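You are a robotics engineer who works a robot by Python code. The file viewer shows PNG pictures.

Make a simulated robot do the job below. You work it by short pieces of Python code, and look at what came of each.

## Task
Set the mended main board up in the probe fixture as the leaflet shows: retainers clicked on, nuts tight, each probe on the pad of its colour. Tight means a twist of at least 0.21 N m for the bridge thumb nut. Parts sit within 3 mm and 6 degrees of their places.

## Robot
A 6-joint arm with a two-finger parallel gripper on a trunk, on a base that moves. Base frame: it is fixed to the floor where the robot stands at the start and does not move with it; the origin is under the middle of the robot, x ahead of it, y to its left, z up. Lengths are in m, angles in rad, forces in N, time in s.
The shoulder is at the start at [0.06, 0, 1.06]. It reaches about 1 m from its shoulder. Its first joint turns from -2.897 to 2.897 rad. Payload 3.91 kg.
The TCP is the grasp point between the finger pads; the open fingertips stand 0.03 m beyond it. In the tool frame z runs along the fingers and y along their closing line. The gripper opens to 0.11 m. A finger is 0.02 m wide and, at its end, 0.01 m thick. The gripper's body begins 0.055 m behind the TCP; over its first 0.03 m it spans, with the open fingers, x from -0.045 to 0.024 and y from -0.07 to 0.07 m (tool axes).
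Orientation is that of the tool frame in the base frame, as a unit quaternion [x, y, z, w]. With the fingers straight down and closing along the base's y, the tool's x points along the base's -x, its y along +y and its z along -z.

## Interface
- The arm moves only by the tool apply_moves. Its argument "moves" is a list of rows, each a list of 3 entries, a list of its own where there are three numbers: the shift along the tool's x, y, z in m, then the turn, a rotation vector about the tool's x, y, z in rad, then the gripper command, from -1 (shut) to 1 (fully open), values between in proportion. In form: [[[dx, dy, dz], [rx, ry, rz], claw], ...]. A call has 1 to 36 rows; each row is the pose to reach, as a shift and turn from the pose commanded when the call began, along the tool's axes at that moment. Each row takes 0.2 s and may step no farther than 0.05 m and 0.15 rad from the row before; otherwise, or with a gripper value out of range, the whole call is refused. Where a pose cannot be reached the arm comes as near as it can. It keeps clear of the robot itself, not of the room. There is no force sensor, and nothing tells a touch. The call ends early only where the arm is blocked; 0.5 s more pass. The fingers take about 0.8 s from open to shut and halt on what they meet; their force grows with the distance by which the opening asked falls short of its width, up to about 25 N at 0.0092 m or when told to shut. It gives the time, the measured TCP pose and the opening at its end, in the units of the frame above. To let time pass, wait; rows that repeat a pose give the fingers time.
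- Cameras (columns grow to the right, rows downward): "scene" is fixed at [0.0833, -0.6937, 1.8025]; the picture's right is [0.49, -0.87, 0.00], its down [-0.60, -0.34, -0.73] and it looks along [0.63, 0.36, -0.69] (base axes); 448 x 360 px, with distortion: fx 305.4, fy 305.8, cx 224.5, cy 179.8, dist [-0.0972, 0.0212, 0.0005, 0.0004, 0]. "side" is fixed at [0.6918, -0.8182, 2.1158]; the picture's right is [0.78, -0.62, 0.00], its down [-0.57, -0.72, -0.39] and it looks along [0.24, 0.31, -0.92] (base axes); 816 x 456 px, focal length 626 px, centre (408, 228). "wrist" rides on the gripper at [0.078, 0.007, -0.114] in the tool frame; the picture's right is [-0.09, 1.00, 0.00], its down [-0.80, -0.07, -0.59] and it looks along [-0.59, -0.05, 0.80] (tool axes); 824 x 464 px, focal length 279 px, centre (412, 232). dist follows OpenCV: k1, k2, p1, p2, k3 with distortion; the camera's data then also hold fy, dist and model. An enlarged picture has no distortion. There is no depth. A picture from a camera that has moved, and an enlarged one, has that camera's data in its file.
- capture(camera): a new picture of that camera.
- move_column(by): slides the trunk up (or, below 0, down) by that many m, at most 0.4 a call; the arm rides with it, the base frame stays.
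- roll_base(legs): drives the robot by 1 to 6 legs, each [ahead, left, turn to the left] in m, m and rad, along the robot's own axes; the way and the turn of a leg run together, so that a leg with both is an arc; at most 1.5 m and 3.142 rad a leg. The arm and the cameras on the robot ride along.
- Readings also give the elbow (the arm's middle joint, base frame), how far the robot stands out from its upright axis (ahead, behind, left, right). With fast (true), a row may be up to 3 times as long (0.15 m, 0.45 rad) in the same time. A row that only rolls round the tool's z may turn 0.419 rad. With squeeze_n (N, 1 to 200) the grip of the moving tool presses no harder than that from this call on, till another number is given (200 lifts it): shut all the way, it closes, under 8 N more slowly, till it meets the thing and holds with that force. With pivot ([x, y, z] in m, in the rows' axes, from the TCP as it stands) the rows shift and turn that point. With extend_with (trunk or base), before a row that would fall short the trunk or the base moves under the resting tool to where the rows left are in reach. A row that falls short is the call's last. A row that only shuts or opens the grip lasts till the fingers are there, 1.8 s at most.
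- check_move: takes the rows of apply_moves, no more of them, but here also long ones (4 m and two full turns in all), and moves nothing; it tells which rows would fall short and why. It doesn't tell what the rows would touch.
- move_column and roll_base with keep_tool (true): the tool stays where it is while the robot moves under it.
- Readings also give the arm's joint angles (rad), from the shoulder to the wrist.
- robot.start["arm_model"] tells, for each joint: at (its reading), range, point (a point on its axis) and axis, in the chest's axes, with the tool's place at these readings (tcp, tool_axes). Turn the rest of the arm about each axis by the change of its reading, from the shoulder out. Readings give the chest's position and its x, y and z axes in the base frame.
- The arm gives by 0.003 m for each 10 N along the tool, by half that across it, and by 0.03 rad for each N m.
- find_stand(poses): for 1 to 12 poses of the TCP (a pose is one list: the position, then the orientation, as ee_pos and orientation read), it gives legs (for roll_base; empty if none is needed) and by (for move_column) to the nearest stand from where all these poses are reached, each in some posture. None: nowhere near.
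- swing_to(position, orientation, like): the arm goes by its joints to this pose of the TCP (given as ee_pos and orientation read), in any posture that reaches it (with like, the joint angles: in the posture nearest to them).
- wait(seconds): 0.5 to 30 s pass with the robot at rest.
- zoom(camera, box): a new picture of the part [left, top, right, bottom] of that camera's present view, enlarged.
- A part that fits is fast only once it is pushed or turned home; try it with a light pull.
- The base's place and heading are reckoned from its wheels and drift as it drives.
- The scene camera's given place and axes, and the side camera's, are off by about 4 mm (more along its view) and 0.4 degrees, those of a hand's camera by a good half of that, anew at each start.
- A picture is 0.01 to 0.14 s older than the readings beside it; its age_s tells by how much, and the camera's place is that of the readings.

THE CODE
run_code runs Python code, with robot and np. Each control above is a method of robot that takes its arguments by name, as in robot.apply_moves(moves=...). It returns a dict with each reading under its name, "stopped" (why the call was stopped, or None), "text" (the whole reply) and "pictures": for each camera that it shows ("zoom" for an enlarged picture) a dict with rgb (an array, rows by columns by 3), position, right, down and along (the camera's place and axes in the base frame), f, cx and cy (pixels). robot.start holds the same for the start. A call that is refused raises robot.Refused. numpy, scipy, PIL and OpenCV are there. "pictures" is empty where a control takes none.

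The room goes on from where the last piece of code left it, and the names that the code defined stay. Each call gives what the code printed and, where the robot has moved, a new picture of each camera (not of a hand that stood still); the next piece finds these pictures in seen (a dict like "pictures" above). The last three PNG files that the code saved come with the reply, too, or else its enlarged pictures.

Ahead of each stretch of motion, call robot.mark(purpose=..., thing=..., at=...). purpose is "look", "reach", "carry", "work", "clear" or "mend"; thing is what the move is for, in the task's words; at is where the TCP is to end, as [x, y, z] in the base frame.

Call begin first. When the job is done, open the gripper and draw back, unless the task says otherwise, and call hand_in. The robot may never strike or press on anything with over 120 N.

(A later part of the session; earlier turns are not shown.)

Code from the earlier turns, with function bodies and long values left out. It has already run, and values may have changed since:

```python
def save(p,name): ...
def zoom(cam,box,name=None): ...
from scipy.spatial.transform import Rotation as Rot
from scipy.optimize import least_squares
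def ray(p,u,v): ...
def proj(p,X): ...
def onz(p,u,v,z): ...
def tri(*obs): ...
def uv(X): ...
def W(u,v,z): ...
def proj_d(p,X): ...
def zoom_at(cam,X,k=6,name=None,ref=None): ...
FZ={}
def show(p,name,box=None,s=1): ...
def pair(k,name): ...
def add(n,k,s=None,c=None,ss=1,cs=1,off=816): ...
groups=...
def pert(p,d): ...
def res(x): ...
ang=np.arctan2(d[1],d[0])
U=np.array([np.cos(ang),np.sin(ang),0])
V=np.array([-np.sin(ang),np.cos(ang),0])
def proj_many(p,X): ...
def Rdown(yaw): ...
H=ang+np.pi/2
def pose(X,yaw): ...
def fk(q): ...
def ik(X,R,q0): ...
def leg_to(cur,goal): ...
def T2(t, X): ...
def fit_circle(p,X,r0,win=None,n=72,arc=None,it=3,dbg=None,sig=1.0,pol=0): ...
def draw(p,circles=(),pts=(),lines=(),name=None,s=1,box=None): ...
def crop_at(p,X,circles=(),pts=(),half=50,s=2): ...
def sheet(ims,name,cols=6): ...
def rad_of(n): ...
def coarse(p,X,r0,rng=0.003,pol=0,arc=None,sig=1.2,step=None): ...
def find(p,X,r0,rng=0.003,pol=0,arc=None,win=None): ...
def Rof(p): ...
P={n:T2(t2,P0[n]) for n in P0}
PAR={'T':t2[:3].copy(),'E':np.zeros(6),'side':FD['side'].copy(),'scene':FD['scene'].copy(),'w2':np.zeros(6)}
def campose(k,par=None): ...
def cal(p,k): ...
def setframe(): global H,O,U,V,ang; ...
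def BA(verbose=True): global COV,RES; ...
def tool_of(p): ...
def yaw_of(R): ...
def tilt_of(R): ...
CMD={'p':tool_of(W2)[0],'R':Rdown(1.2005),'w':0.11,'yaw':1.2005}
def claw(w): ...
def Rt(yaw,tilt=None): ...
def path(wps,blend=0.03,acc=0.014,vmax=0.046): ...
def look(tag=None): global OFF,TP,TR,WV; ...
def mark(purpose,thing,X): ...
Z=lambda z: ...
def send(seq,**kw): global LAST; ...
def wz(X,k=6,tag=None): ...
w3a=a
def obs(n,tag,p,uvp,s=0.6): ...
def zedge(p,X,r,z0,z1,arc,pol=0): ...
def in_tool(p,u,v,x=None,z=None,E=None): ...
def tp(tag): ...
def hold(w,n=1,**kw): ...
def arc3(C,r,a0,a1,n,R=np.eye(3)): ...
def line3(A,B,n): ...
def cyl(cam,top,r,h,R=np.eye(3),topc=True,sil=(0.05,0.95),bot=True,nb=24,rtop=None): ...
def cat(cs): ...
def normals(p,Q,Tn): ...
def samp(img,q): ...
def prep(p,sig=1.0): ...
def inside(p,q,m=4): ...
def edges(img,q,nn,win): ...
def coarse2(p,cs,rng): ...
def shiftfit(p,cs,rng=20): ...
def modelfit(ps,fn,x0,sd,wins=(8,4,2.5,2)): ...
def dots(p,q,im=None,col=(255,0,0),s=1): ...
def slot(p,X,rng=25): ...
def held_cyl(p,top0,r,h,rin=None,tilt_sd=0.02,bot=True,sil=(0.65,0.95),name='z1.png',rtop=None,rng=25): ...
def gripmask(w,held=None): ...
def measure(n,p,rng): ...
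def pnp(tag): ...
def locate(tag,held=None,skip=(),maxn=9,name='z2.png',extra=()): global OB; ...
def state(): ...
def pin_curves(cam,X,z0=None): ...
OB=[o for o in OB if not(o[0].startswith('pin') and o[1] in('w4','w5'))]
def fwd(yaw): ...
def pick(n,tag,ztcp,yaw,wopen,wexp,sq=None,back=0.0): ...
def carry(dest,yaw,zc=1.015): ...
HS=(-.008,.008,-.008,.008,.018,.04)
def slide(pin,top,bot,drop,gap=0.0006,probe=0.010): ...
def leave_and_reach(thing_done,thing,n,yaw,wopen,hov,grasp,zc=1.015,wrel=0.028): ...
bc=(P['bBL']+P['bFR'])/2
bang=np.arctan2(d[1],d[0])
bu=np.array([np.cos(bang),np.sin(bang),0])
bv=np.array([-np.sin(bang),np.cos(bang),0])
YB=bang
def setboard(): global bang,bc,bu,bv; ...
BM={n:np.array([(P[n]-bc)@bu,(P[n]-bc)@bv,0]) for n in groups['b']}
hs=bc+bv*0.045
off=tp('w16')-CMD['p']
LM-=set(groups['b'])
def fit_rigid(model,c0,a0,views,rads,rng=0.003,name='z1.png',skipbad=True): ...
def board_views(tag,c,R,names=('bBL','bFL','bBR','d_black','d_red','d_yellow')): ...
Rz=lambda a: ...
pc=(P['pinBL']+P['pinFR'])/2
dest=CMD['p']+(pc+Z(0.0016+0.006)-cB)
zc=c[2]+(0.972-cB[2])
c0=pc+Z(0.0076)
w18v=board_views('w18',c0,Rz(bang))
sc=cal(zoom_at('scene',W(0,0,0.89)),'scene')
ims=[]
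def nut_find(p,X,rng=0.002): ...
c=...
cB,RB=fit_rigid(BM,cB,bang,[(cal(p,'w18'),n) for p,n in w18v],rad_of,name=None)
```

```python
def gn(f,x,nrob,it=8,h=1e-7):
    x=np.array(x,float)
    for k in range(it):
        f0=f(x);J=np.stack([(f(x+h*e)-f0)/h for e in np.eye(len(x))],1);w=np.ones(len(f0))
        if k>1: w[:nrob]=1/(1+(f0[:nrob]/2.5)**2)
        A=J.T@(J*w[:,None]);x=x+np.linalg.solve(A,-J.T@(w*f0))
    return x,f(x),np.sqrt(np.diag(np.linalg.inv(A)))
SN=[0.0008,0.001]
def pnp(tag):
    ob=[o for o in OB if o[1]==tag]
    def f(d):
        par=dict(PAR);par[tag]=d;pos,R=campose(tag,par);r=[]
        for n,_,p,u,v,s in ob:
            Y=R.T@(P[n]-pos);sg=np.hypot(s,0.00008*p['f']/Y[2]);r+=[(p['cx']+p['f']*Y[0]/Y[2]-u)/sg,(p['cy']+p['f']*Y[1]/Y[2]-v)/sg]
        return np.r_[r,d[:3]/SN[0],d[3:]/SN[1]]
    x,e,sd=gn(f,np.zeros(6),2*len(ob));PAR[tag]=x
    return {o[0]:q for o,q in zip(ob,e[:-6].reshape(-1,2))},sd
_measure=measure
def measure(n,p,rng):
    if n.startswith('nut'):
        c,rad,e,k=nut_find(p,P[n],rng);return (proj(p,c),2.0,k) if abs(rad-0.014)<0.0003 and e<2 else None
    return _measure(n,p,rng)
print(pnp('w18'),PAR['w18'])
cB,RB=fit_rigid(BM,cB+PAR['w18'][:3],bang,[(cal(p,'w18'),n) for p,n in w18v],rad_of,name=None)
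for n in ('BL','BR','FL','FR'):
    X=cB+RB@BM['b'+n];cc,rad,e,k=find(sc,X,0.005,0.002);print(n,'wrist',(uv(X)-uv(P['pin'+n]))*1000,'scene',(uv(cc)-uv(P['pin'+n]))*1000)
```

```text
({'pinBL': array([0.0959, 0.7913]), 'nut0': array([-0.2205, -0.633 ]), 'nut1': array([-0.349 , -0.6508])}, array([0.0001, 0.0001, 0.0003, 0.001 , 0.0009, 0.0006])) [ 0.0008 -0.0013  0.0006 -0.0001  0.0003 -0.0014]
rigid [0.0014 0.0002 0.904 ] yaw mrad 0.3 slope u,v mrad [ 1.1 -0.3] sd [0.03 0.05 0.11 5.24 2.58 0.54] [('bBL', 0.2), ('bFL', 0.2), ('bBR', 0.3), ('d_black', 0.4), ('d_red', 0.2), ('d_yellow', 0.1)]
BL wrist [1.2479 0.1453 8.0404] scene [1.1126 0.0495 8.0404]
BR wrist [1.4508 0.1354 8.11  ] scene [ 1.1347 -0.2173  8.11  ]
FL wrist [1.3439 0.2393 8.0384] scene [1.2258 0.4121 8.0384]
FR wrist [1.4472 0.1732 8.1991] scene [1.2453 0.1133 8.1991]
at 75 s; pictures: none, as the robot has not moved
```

```python
c0=CMD['p']-U*0.0013-V*0.00015;zB0=cB[2];zc0=CMD['p'][2]
send([(c0-Z(s),CMD['R'],0,YB) for s in (0.002,0.005,0.0075,0.009)])
look('w19');locate('w19',skip=[n for n in LM if not n.startswith('nut')],name=None)
v=board_views('w19',pc-Z(0.001),Rz(bang));cB,RB=fit_rigid(BM,pc-Z(0.001),bang,v,rad_of,name=None)
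sheet([draw(v[i][0],pts=[P[n]],box=(262,82,562,382)) for i,n in ((0,'pinBL'),(1,'pinFL'),(2,'pinBR'))],'z1.png',3)
sc=cal(zoom_at('scene',W(0,0,0.89)),'scene');draw(sc,name='z3.png',s=2.5)
for n in ('BL','BR','FL','FR'):
    X=cB+RB@BM['b'+n];cc,rad,e,k=find(sc,X,0.005,0.002);print(n,'wrist',(uv(X)-uv(P['pin'+n]))*1000,'scene',(uv(cc)-uv(P['pin'+n]))*1000)
```

```text
t 76.4 tcp uvz [-0.0003  0.0468  0.9287] meas-cmd mm [ 1.75 -1.82 -0.72] rot mrad [-3.2  1.2 -3.3] ee-cam [-0.34 -0.3   0.27] grip 0.0273 q [-0.438, 0.969, 0.0, 1.073, 0.003, 1.098, 2.002] chest z 1.061
located w19 {'nut0': 0.3, 'nut1': 0.1} dropped [] tcp [0.     0.0461 0.9294] +- [0.25 0.4  0.4 ] cal-cmd [ 1.83 -2.61 -0.02]
rigid [-0.0008  0.0005  0.8951] yaw mrad 0.9 slope u,v mrad [ 2.5 -2.2] sd [0.03 0.05 0.11 5.23 2.58 0.54] [('bBL', 0.2), ('bFL', 0.2), ('bBR', 0.4), ('d_black', 0.3), ('d_red', 0.3), ('d_yellow', 0.1)]
BL wrist [-0.9581  0.4103 -1.0681] scene [-0.867   0.7099 -1.0681]
BR wrist [-0.7555  0.4703 -0.8333] scene [-1.7575  0.1288 -0.8333]
FL wrist [-0.793   0.5046 -0.8548] scene [-0.5499  0.9703 -0.8548]
FR wrist [-0.6901  0.5213 -0.4981] scene [-0.5154  0.7047 -0.4981]
at 76 s; pictures: scene, wrist, side, z1.png, z3.png
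```

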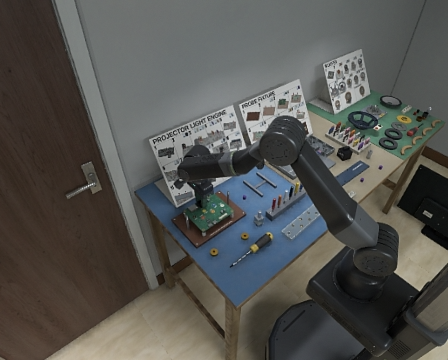

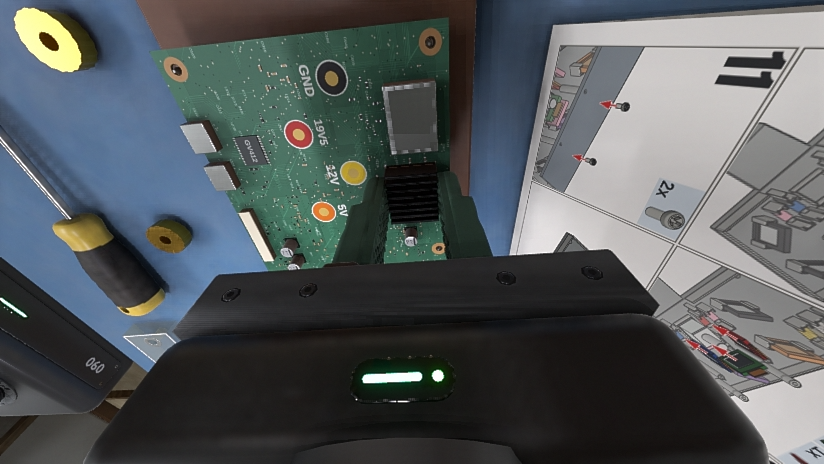

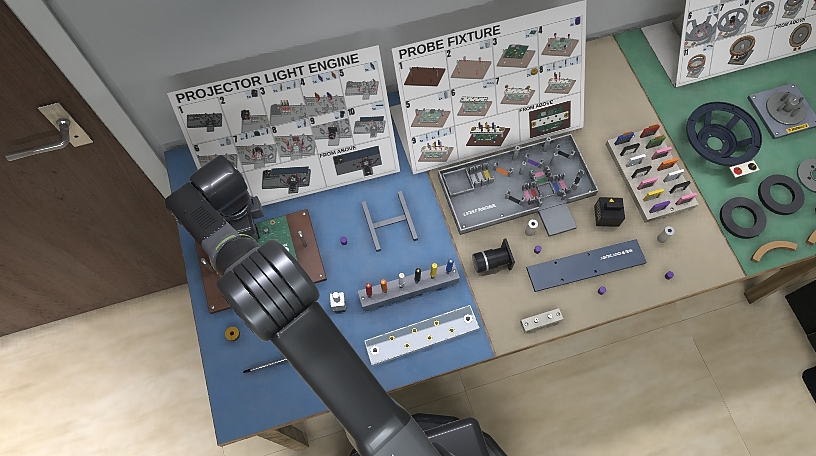

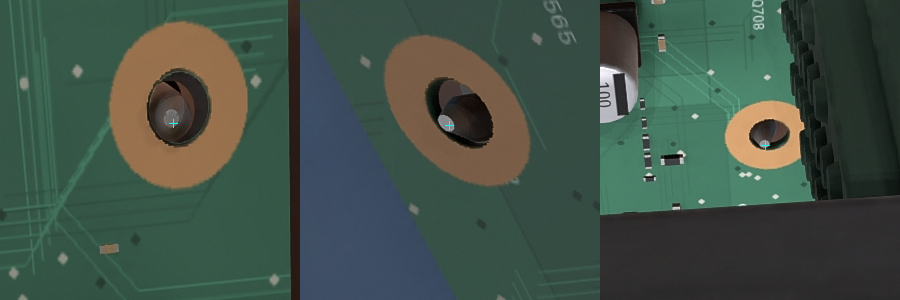

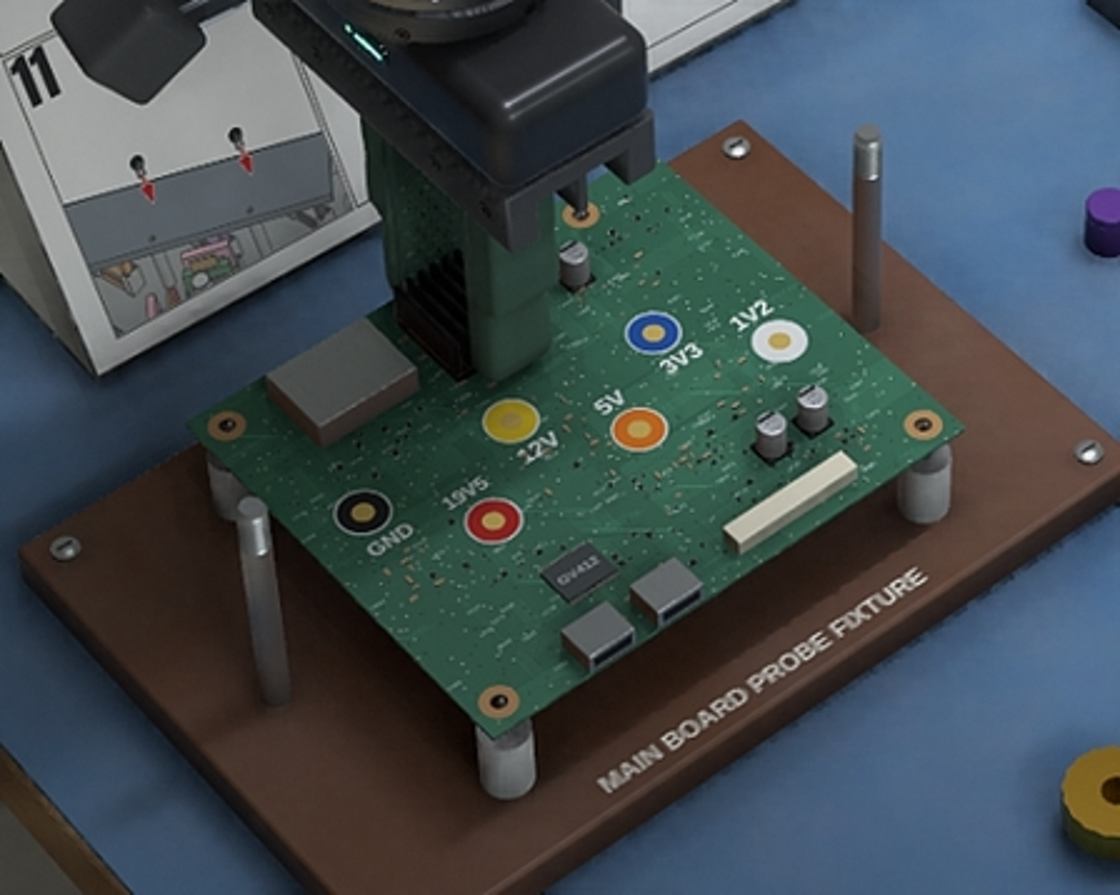

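```python
c0=CMD['p']+U*0.0004-V*0.0004
send([(c0-Z(s),CMD['R'],0,YB) for s in (0.0015,0.0045,0.0075,0.0093,0.0098)])
look('w20');locate('w20',skip=[n for n in LM if not n.startswith('nut')],name=None)
v=board_views('w20',pc-Z(0.0103),Rz(bang));cB,RB=fit_rigid(BM,pc-Z(0.0103),bang,v,rad_of,name=None)
sc=cal(zoom_at('scene',W(0,0,0.89)),'scene');draw(sc,name='z3.png',s=2.5)
p=FZ['side','plateR'];p=cal(p,'side');X=P['ret0'];dd=p['position']-X;a=np.arctan2(dd[1],dd[0]);print(X[2],P['sl0'][2],P['nut0'][2],P['brL'][2],P['postL'][2],P['p_red'][2],P['sp1'][2])
```

```text
t 77.5 tcp uvz [-0.001   0.0473  0.9203] meas-cmd mm [ 1.01 -0.56  0.61] rot mrad [-0.5  2.2 -3. ] ee-cam [-0.03 -1.34  0.14] grip 0.0273 q [-0.438, 0.981, 0.0, 1.08, 0.005, 1.079, 2.002] chest z 1.061
located w20 {'nut1': 0.5} dropped [] tcp [-0.0003  0.047   0.9212] +- [0.32 0.67 0.52] cal-cmd [ 1.55 -1.14  1.55]
rigid [-0.0012  0.0015  0.8867] yaw mrad 1.2 slope u,v mrad [0.6 0.2] sd [0.03 0.05 0.11 5.24 2.59 0.55] [('bBL', 0.3), ('bFL', 0.2), ('bBR', 0.5), ('d_black', 0.3), ('d_red', 0.3), ('d_yellow', 0.2)]
0.864613086797387 0.8962330363612011 0.8642294163999913 0.8664377895002707 0.9398348019962197 0.950555258474528 0.8702410495448036
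at 77 s; pictures: scene, wrist, side, z3.png
```

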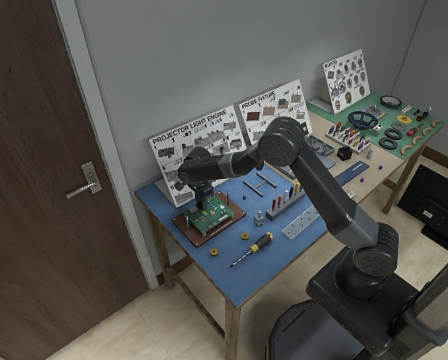

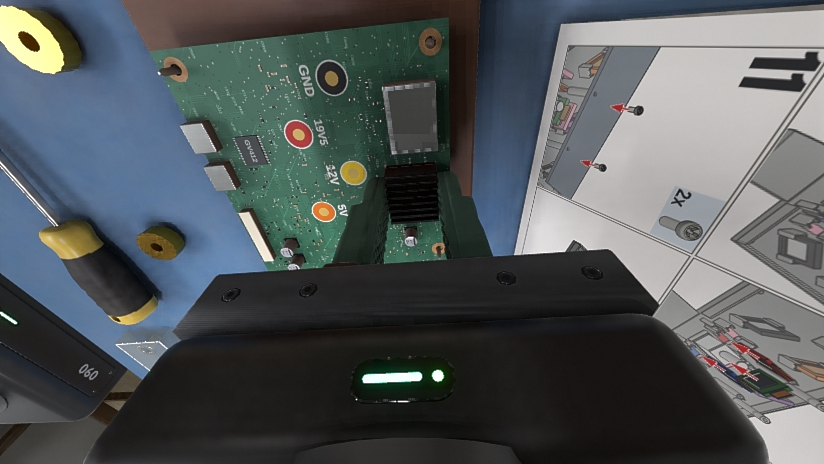

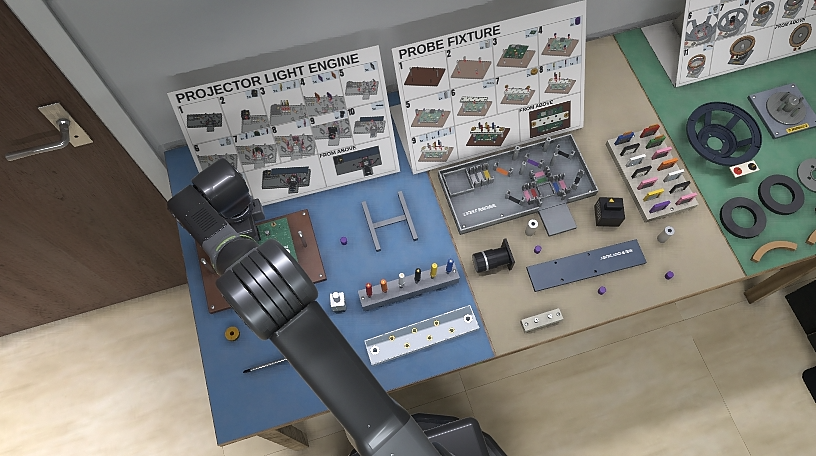

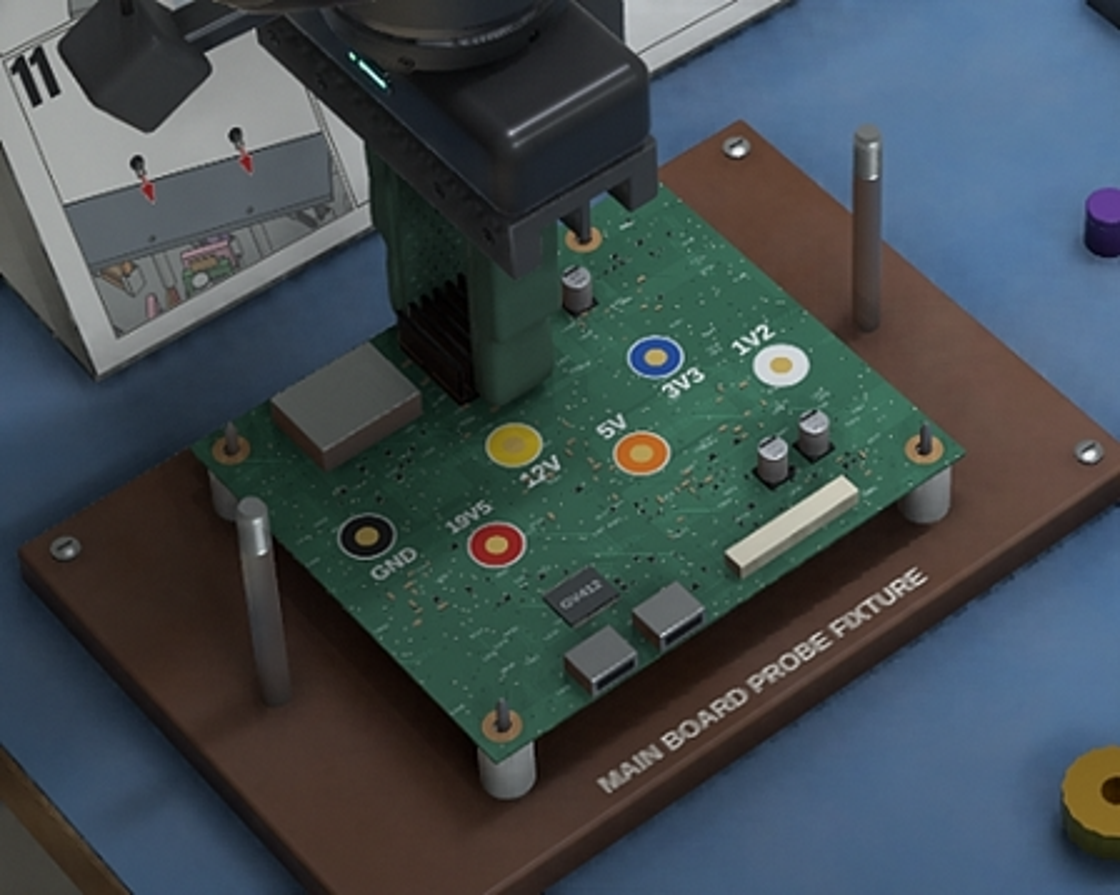

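```python
OFFP=np.array([0.0014,-0.0018,0.0])
Y=H-np.pi/2
leave_and_reach('main board','retainer','ret0',Y,0.03,P['ret0']+Z(0.06),P['ret0']+Z(0.021),zc=0.995,wrel=0.044)
look('w21');locate('w21',skip=['pinBL','pinBR','pinFL','pinFR'])
p=wz(P['ret0'],k=6,tag='w21');w21p=p
def ret_curves(x,cam):
    R=Rot.from_rotvec([x[3],x[4],0]).as_matrix();return cyl(cam,x[:3],x[5],x[6],R,sil=(0.1,0.9))
x,k,e=modelfit([p],lambda x,cam:ret_curves(np.r_[x[:2],P['ret0'][2],0,0,x[2],x[3]],cam),np.r_[P['ret0'][:2],0.007,0.0145],[.001,.001,.0003,.001]);print(x,k,e,uv(np.r_[x[:2],0]),uv(P['ret0']))
show(p,'z1.png',box=(282,112,542,332),s=4)
```

```text
t 80.5 tcp uvz [ 0.1842 -0.0123  0.9248] meas-cmd mm [ 3.23 -3.69  0.23] rot mrad [-6.8 -0.  -3.8] ee-cam [-2.14  1.79  0.26] grip 0.0304 q [-0.166, 0.817, 0.0, 1.415, 0.0, 0.915, 1.733] chest z 1.0596
located w21 {'ret0': 0.6, 'scrFR': 0.8, 'scrBR': 0.2, 'h_black': 0.3, 'brL': 1.5, 'h_red': 0.7} dropped [] tcp [ 0.1836 -0.0125  0.9244] +- [0.08 0.09 0.13] cal-cmd [ 2.52 -3.68 -0.22]
[ 0.8975 -0.3282  0.0069  0.0146] 0.75 0.4425635289134766 [ 0.1818 -0.0113  0.    ] [ 0.1818 -0.0112  0.8646]
at 80 s; pictures: scene, wrist, side, z2.png, z1.png
```

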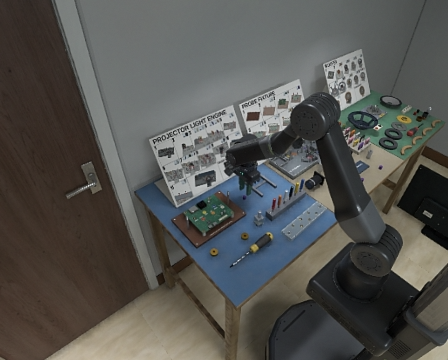

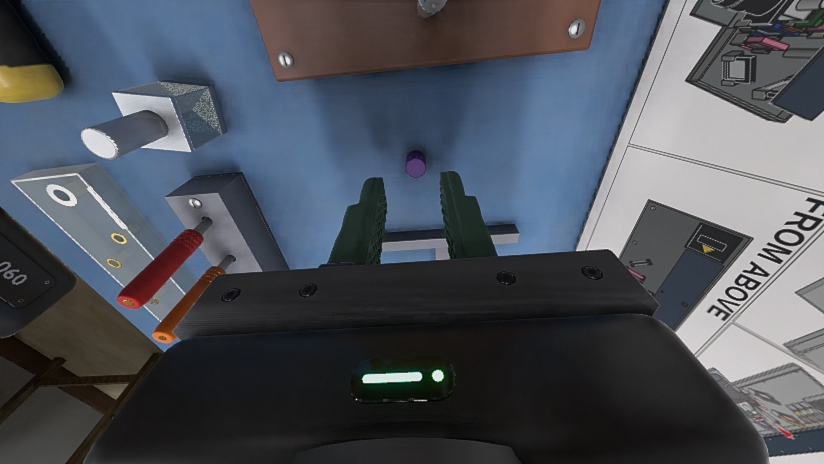

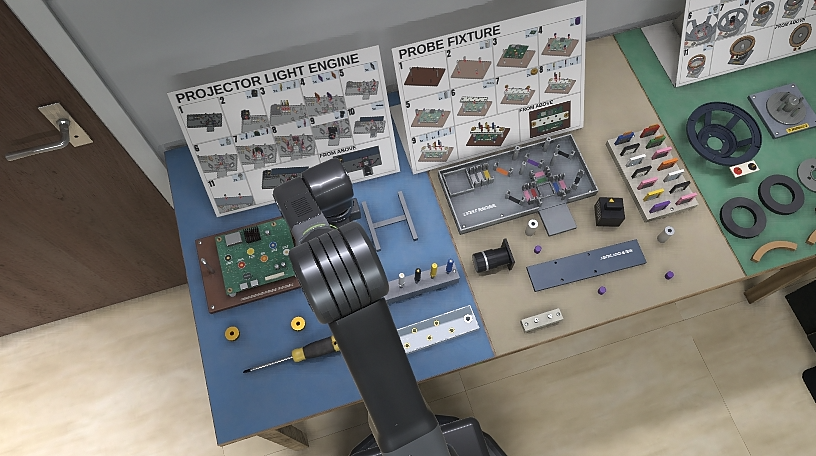

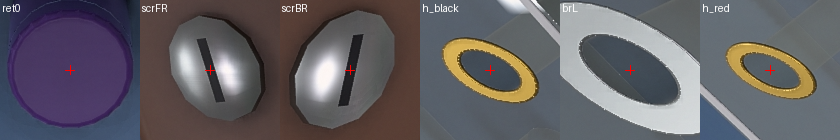

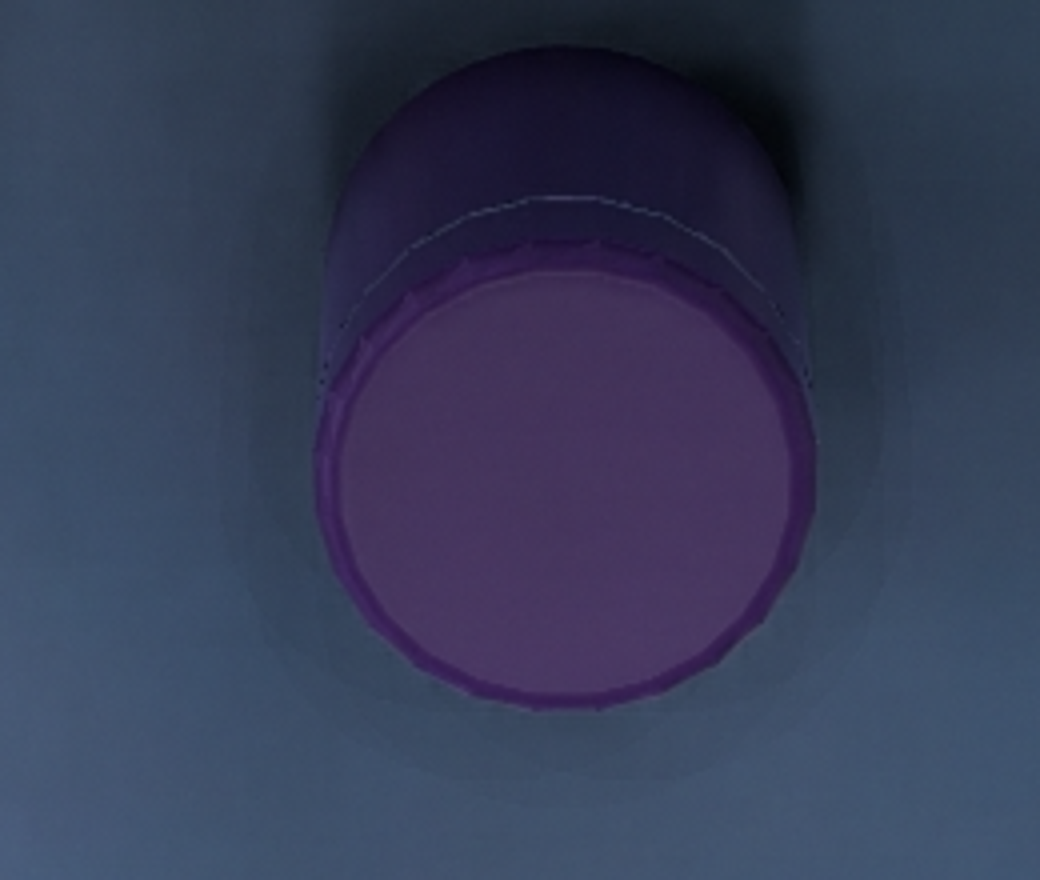

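```python
COL='black red yellow orange blue white'.split()
sS=cal(zoom_at('side',W(-0.02,0,0.886)),'side');sC=cal(zoom_at('scene',W(0,0,0.886)),'scene')
c0=np.r_[pc[:2],0.8857]
cB,RB=fit_rigid(BM,c0,ang,[(sS,['d_'+c for c in COL]+['bBL','bBR','bFL']),(sC,['d_'+c for c in COL])],rad_of,name=None)
for c in COL: P['d_'+c+'2']=np.r_[(cB+RB@BM['d_'+c])[:2],cB[2]];LM.add('d_'+c+'2')
pick('ret0','w21',0.8855,Y,0.028,0.014)
mark('carry','retainer',np.r_[P['pinBL'][:2],0.921])
carry(P['pinBL']+Z(0.006+0.0355)-OFFP,Y,1.0);look('w22');locate('w22',held=HS,skip=['pinBL'])
p=wz(TP+Z(-0.034),k=6,tag='w22');w22p=p
top,bot=held_cyl(p,tp('w22')+Z(-0.021),0.00693,0.0145,sil=None);print(uv(P['pinBL']))
```

```text
rigid [-0.0001  0.0006  0.8857] yaw mrad -0.5 slope u,v mrad [ 0.7 -1.2] sd [0.06 0.11 0.21 3.38 3.64 1.43] [('d_black', 0.2), ('d_red', 0.1), ('d_yellow', 0.2), ('d_orange', 0.2), ('d_blue', 0.3), ('d_white', 0.4), ('bBL', 0.2), ('bBR', 0.1), ('bFL', 0.5), ('d_black', 0.4), ('d_red', 0.4), ('d_yellow', 0.3), ('d_orange', 0.2), ('d_blue', 0.2), ('d_white', 0.1)]
grip 0.0129
t 85.3 tcp uvz [-0.0699  0.0605  0.9373] meas-cmd mm [ 1.93 -0.36 -0.05] rot mrad [ 0.2 -3.9 -2. ] ee-cam [ 0.05 -0.14  0.73] grip 0.0129 q [-0.525, 1.037, 0.0, 0.908, -0.002, 1.196, 2.093] chest z 1.0602
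located w22 {'postL': 1.2, 'd_red2': 1.0, 'scrBL': 1.3, 'scrFL': 0.6, 'nut0': 1.3} dropped [] tcp [-0.0684  0.0598  0.9369] +- [0.08 0.11 0.17] cal-cmd [ 3.07 -1.53 -0.39]
held top [-0.0676  0.0595  0.9168] bottom [-0.0676  0.059   0.9023] lean uv mrad [-4.1 35.9] fit 0.82 0.2
[-0.0699  0.059   0.8958]
at 85 s; pictures: scene, wrist, side, z2.png, z1.png
```

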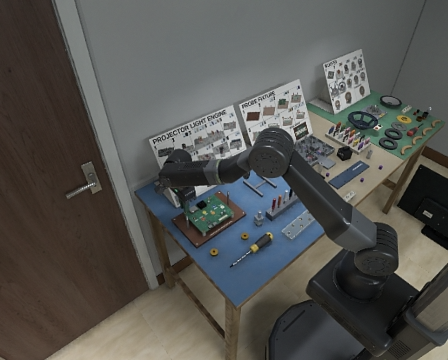

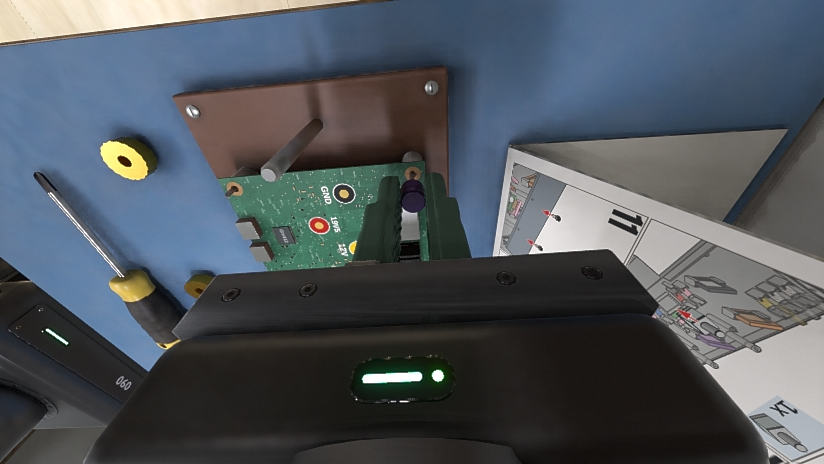

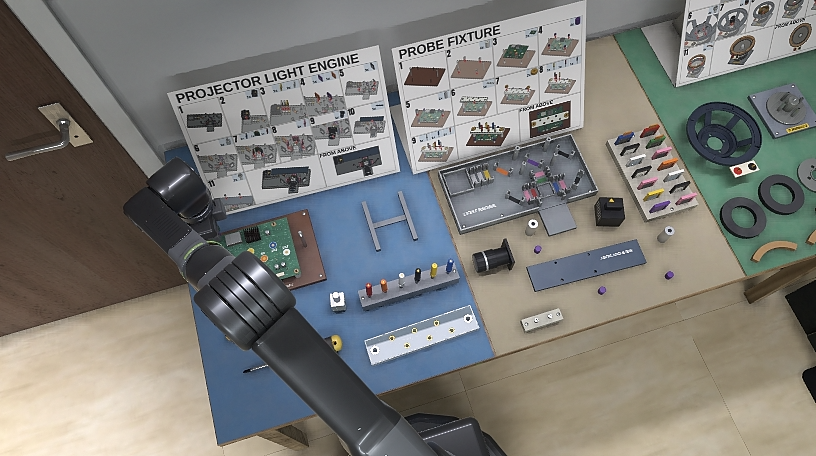

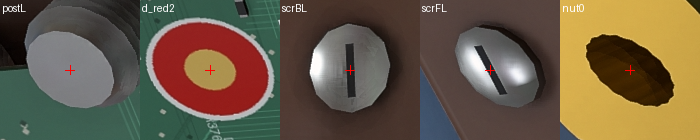

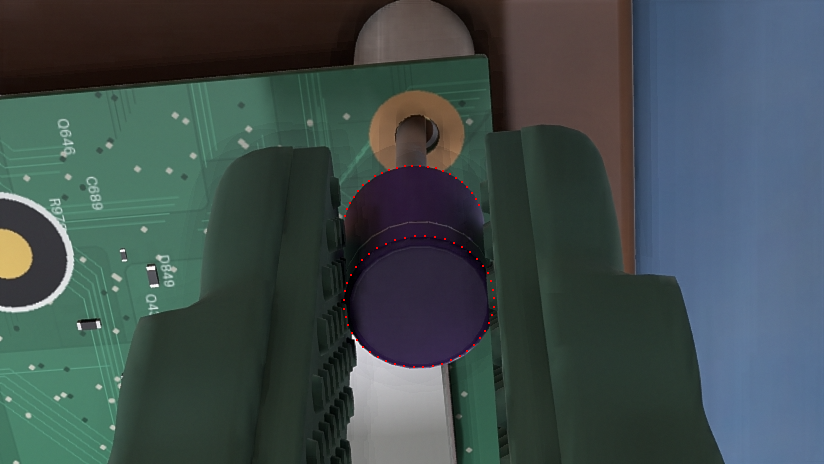

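```python
sc=cal(zoom_at('scene',P['pinBL']),'scene')
im=draw(sc,[(top,0.007),(bot,0.007)],[P['pinBL']],s=6,box=(174,130,274,220));im.save('z1.png')
p=w22p;print(proj(p,P['pinBL']-Z(0.010)),proj(p,P['pinBL']-Z(0.005)))
show(p,'z2.png',box=(322,80,522,380),s=3)
```

```text
[412.0188 137.4232] [412.0103 158.0842]
at 85 s; pictures: z1.png, z2.png
```

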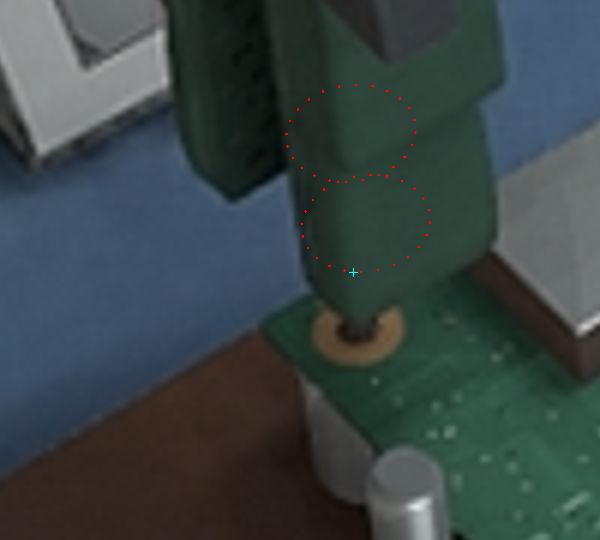

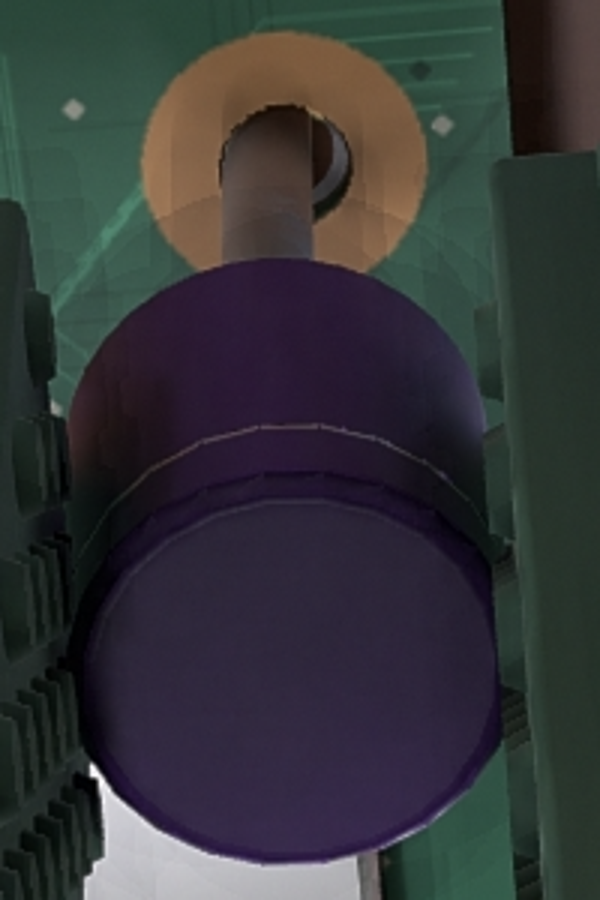

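```python
def incam(tag,X): pos,R=campose(tag);return R.T@(X-pos)
def fromcam(tag,Yc): pos,R=campose(tag);return pos+R@Yc
ray_=(bot-campose('w22')[0]);sh_=ray_/abs(ray_[2])*0.0003
HT,HB=incam('w22',top+sh_),incam('w22',bot+sh_)
d=P['pinBL']-(0.7*bot+0.3*top+sh_);d[2]=0;c0=CMD['p']+d
send([(c0-Z(s),CMD['R'],0,Y) for s in (0.002,0.0045)])
look('w23');locate('w23',held=HS,skip=['pinBL'],name=None)
print('bottom - pin',(uv(fromcam('w23',HB))-uv(P['pinBL']))*1000,'top',(uv(fromcam('w23',HT))-uv(P['pinBL']))*1000)
```

```text
t 86.1 tcp uvz [-0.0724  0.0598  0.9325] meas-cmd mm [ 1.69 -0.88 -0.3 ] rot mrad [-1.2 -4.  -2.1] ee-cam [-1.85  0.13 -1.03] grip 0.0129 q [-0.531, 1.045, 0.0, 0.906, -0.002, 1.19, 2.096] chest z 1.0602
located w23 {'postL': 0.6, 'd_red2': 1.2, 'scrBL': 1.1, 'scrFL': 0.4, 'nut0': 0.8} dropped [] tcp [-0.0716  0.0595  0.9323] +- [0.08 0.11 0.16] cal-cmd [ 2.33 -1.46 -0.57]
bottom - pin [-0.6823 -0.3785  1.4939] top [-0.7471  0.1513 15.9841]
at 86 s; pictures: scene, wrist, side, 342_zoom.png, 343_zoom.png, 344_zoom.png
```

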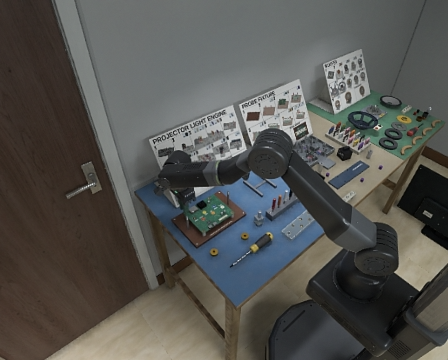

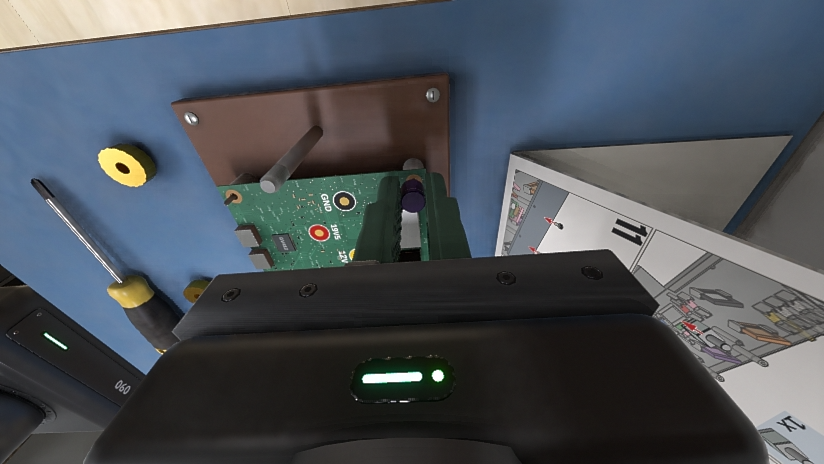

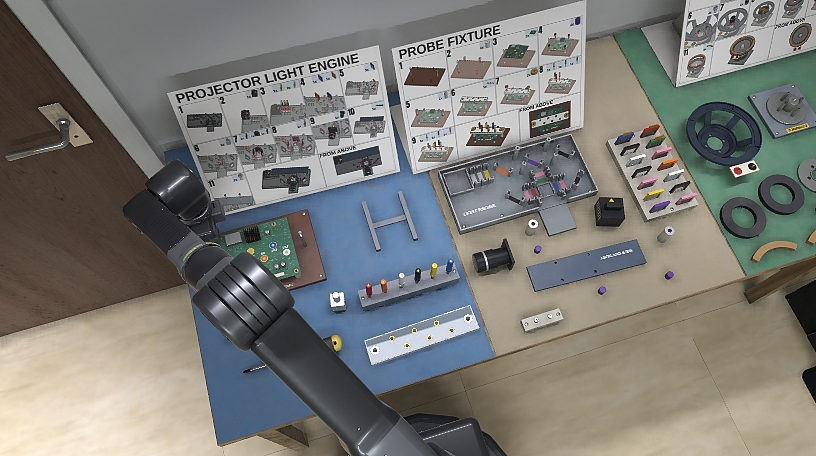

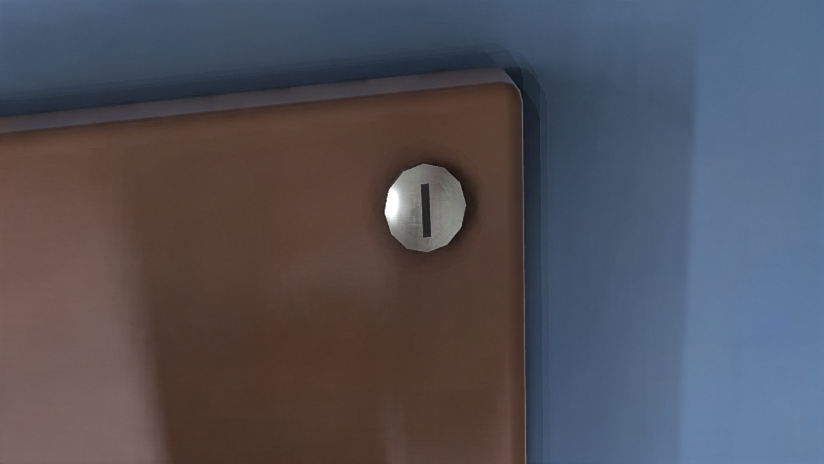

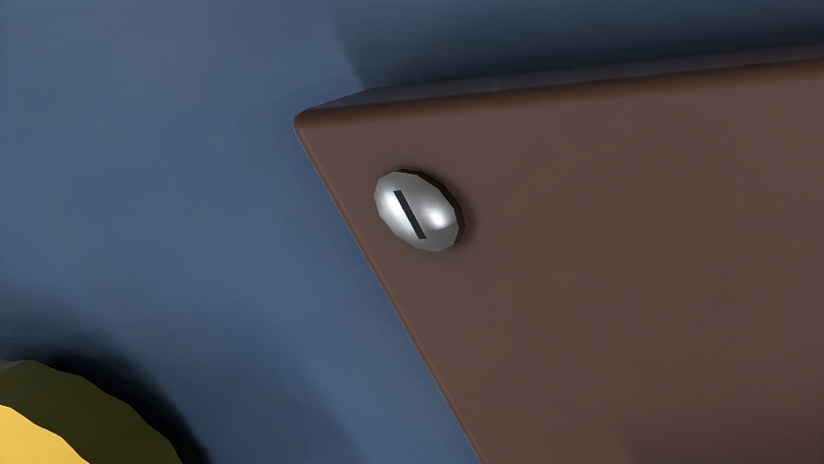

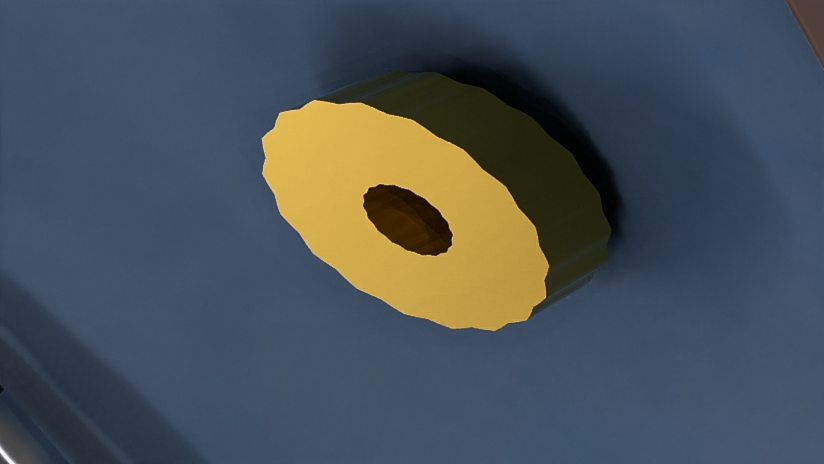

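```python
NV=[23]
def newtag(): NV[0]+=1;return 'w%d'%NV[0]
def ret_check(pin,name='z1.png',maxn=6):
    global top,bot
    t=newtag();look(t);locate(t,held=HS,skip=[pin],name=None,maxn=maxn)
    p=wz(TP+Z(-0.034),k=6,tag=t);b0=fromcam(t,HB);t0=fromcam(t,HT)
    top,bot=held_cyl(p,t0,0.00693,0.0145,sil=None,name=name)
    print('if unslipped: bottom above board mm',round((b0[2]-ZB)*1000,2),'off pin',((uv(b0)-uv(P[pin]))[:2]*1000).round(2),'slip px',(proj(p,top)-proj(p,t0)).round(1),(proj(p,bot)-proj(p,b0)).round(1),'lag z mm',round((tp(t)-CMD['p'])[2]*1000,2))
    return t,b0
ZB=0.8857
mark('work','retainer',np.r_[P['pinBL'][:2],0.921])
c0=CMD['p']+U*0.0005+V*0.0002;h0=fromcam('w23',HB)[2]-ZB
send([(c0-Z(s),CMD['R'],0,Y) for s in np.linspace(0.0005,h0,5)])
t,b0=ret_check('pinBL')
```

```text
t 87.3 tcp uvz [-0.0727  0.0593  0.9223] meas-cmd mm [ 0.66 -1.26  1.09] rot mrad [-1.  -2.3 -4.7] ee-cam [ 1.84  1.29 -1.7 ] grip 0.0129 q [-0.529, 1.059, 0.0, 0.913, -0.003, 1.169, 2.096] chest z 1.0602
located w24 {'postL': 0.4, 'd_red2': 0.6, 'scrBL': 0.7, 'scrFL': 0.6, 'nut0': 0.3} dropped [] tcp [-0.0706  0.0594  0.9208] +- [0.07 0.11 0.15] cal-cmd [ 2.68 -1.91 -0.41]
held top [-0.0706  0.0591  0.9021] bottom [-0.0705  0.0586  0.8876] lean uv mrad [-8.3 34.7] fit 0.81 0.14
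if unslipped: bottom above board mm 0.16 off pin [ 0.28 -0.47] slip px [0.1 0.7] [0.4 0.4] lag z mm -0.41
at 87 s; pictures: scene, wrist, side, z1.png
```

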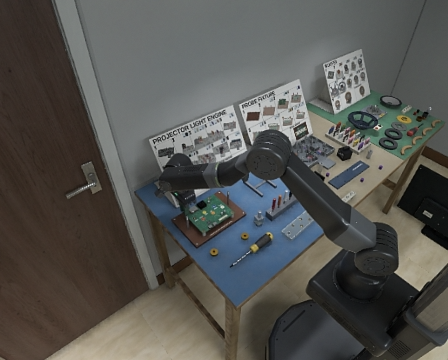

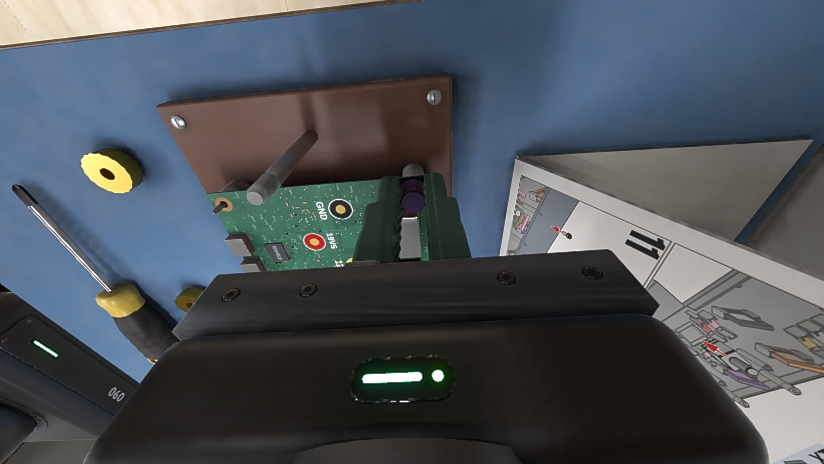

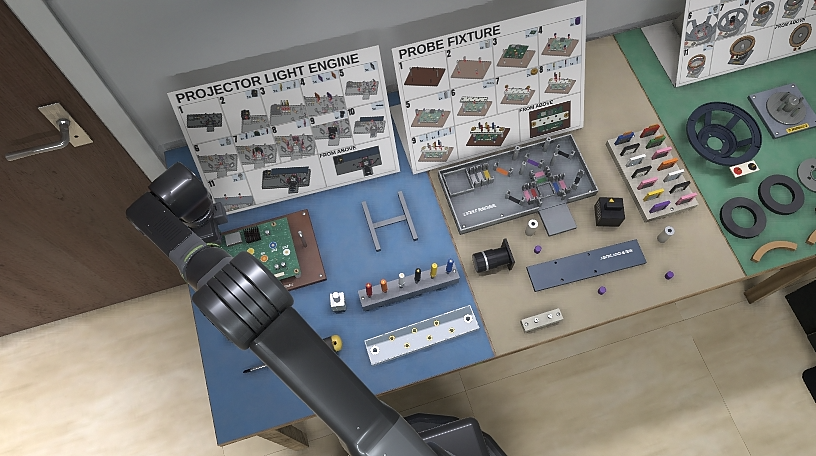

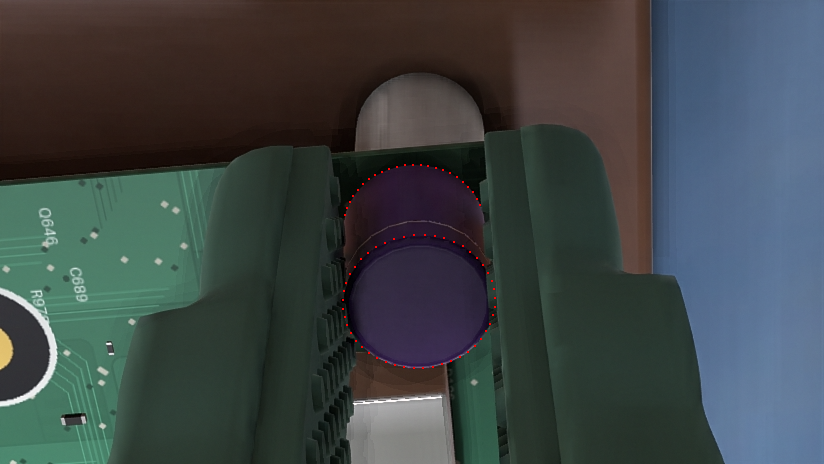

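```python
cH=CMD['p'].copy()
send([(cH-Z(s),CMD['R'],0,Y) for s in (0.0015,0.003,0.0045,0.0055)])
t,b0=ret_check('pinBL')
```

```text
t 88.2 tcp uvz [-0.0722  0.0592  0.9207] meas-cmd mm [ 1.13 -1.58  4.99] rot mrad [ 3.4 -3.  -2.2] ee-cam [ 1.37  1.61 -0.6 ] grip 0.0129 q [-0.529, 1.059, 0.0, 0.915, -0.003, 1.162, 2.096] chest z 1.0596
located w25 {'postL': 0.5, 'd_red2': 0.3, 'scrBL': 1.4, 'scrFL': 0.2, 'nut0': 0.6} dropped [] tcp [-0.0707  0.0594  0.9202] +- [0.07 0.11 0.15] cal-cmd [ 2.63 -1.92  4.52]
held top [-0.0706  0.0591  0.9014] bottom [-0.0705  0.0589  0.8869] lean uv mrad [-9.8 13.7] fit 0.78 0.26
if unslipped: bottom above board mm -0.42 off pin [ 0.2  -0.35] slip px [-0.8  0.6] [2.  0.4] lag z mm 4.52
at 88 s; pictures: scene, wrist, side, z1.png
```

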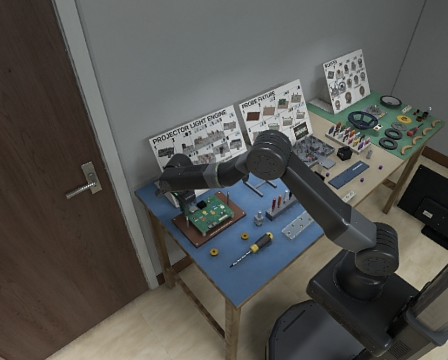

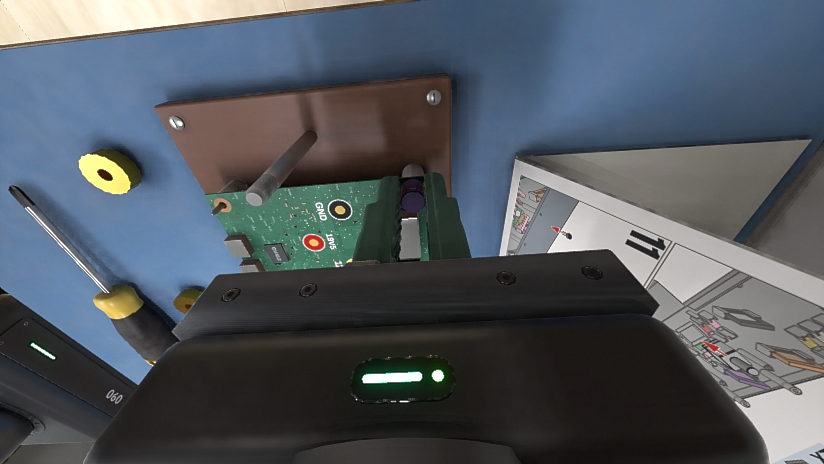

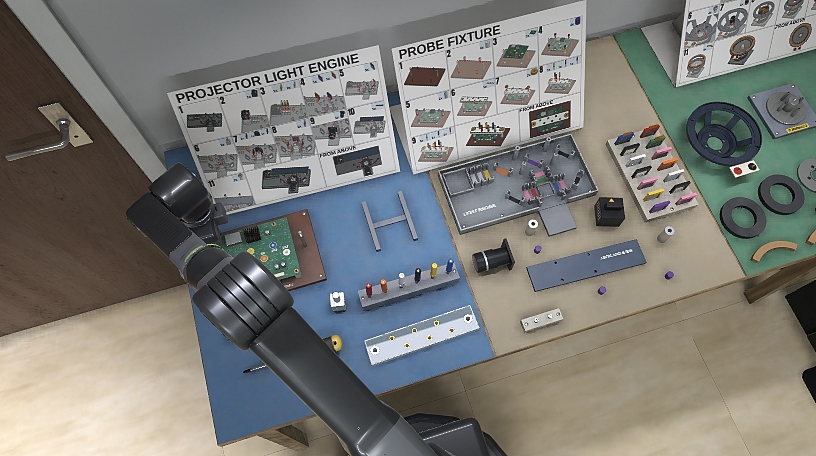

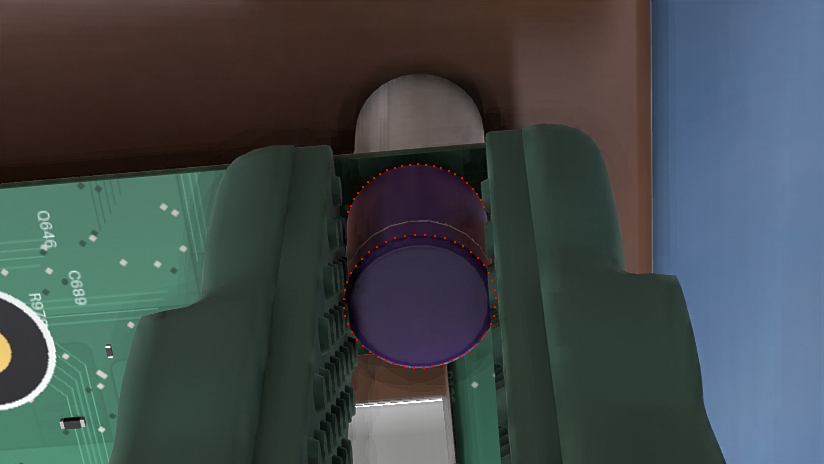

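```python
send([(cH-Z(s),CMD['R'],0,Y) for s in (0.002,-0.0005,-0.0014)])
t,b0=ret_check('pinBL')
```

```text
t 88.9 tcp uvz [-0.0715  0.0592  0.9197] meas-cmd mm [ 1.77 -1.77 -2.95] rot mrad [ 0.9 -1.2 -3.8] ee-cam [0.83 1.71 0.44] grip 0.0129 q [-0.529, 1.058, 0.0, 0.916, -0.002, 1.164, 2.094] chest z 1.0594
located w26 {'postL': 0.3, 'd_red2': 0.6, 'scrBL': 0.6, 'scrFL': 0.6, 'nut0': 0.8} dropped [] tcp [-0.0705  0.0594  0.9202] +- [0.07 0.1  0.15] cal-cmd [ 2.8  -1.98 -2.42]
held top [-0.0705  0.059   0.9015] bottom [-0.0704  0.0589  0.887 ] lean uv mrad [-9.  10.3] fit 0.82 0.26
if unslipped: bottom above board mm -0.45 off pin [ 0.34 -0.47] slip px [-0.9  0.5] [2.9 0.2] lag z mm -2.42
at 89 s; pictures: scene, wrist, side, z1.png
```

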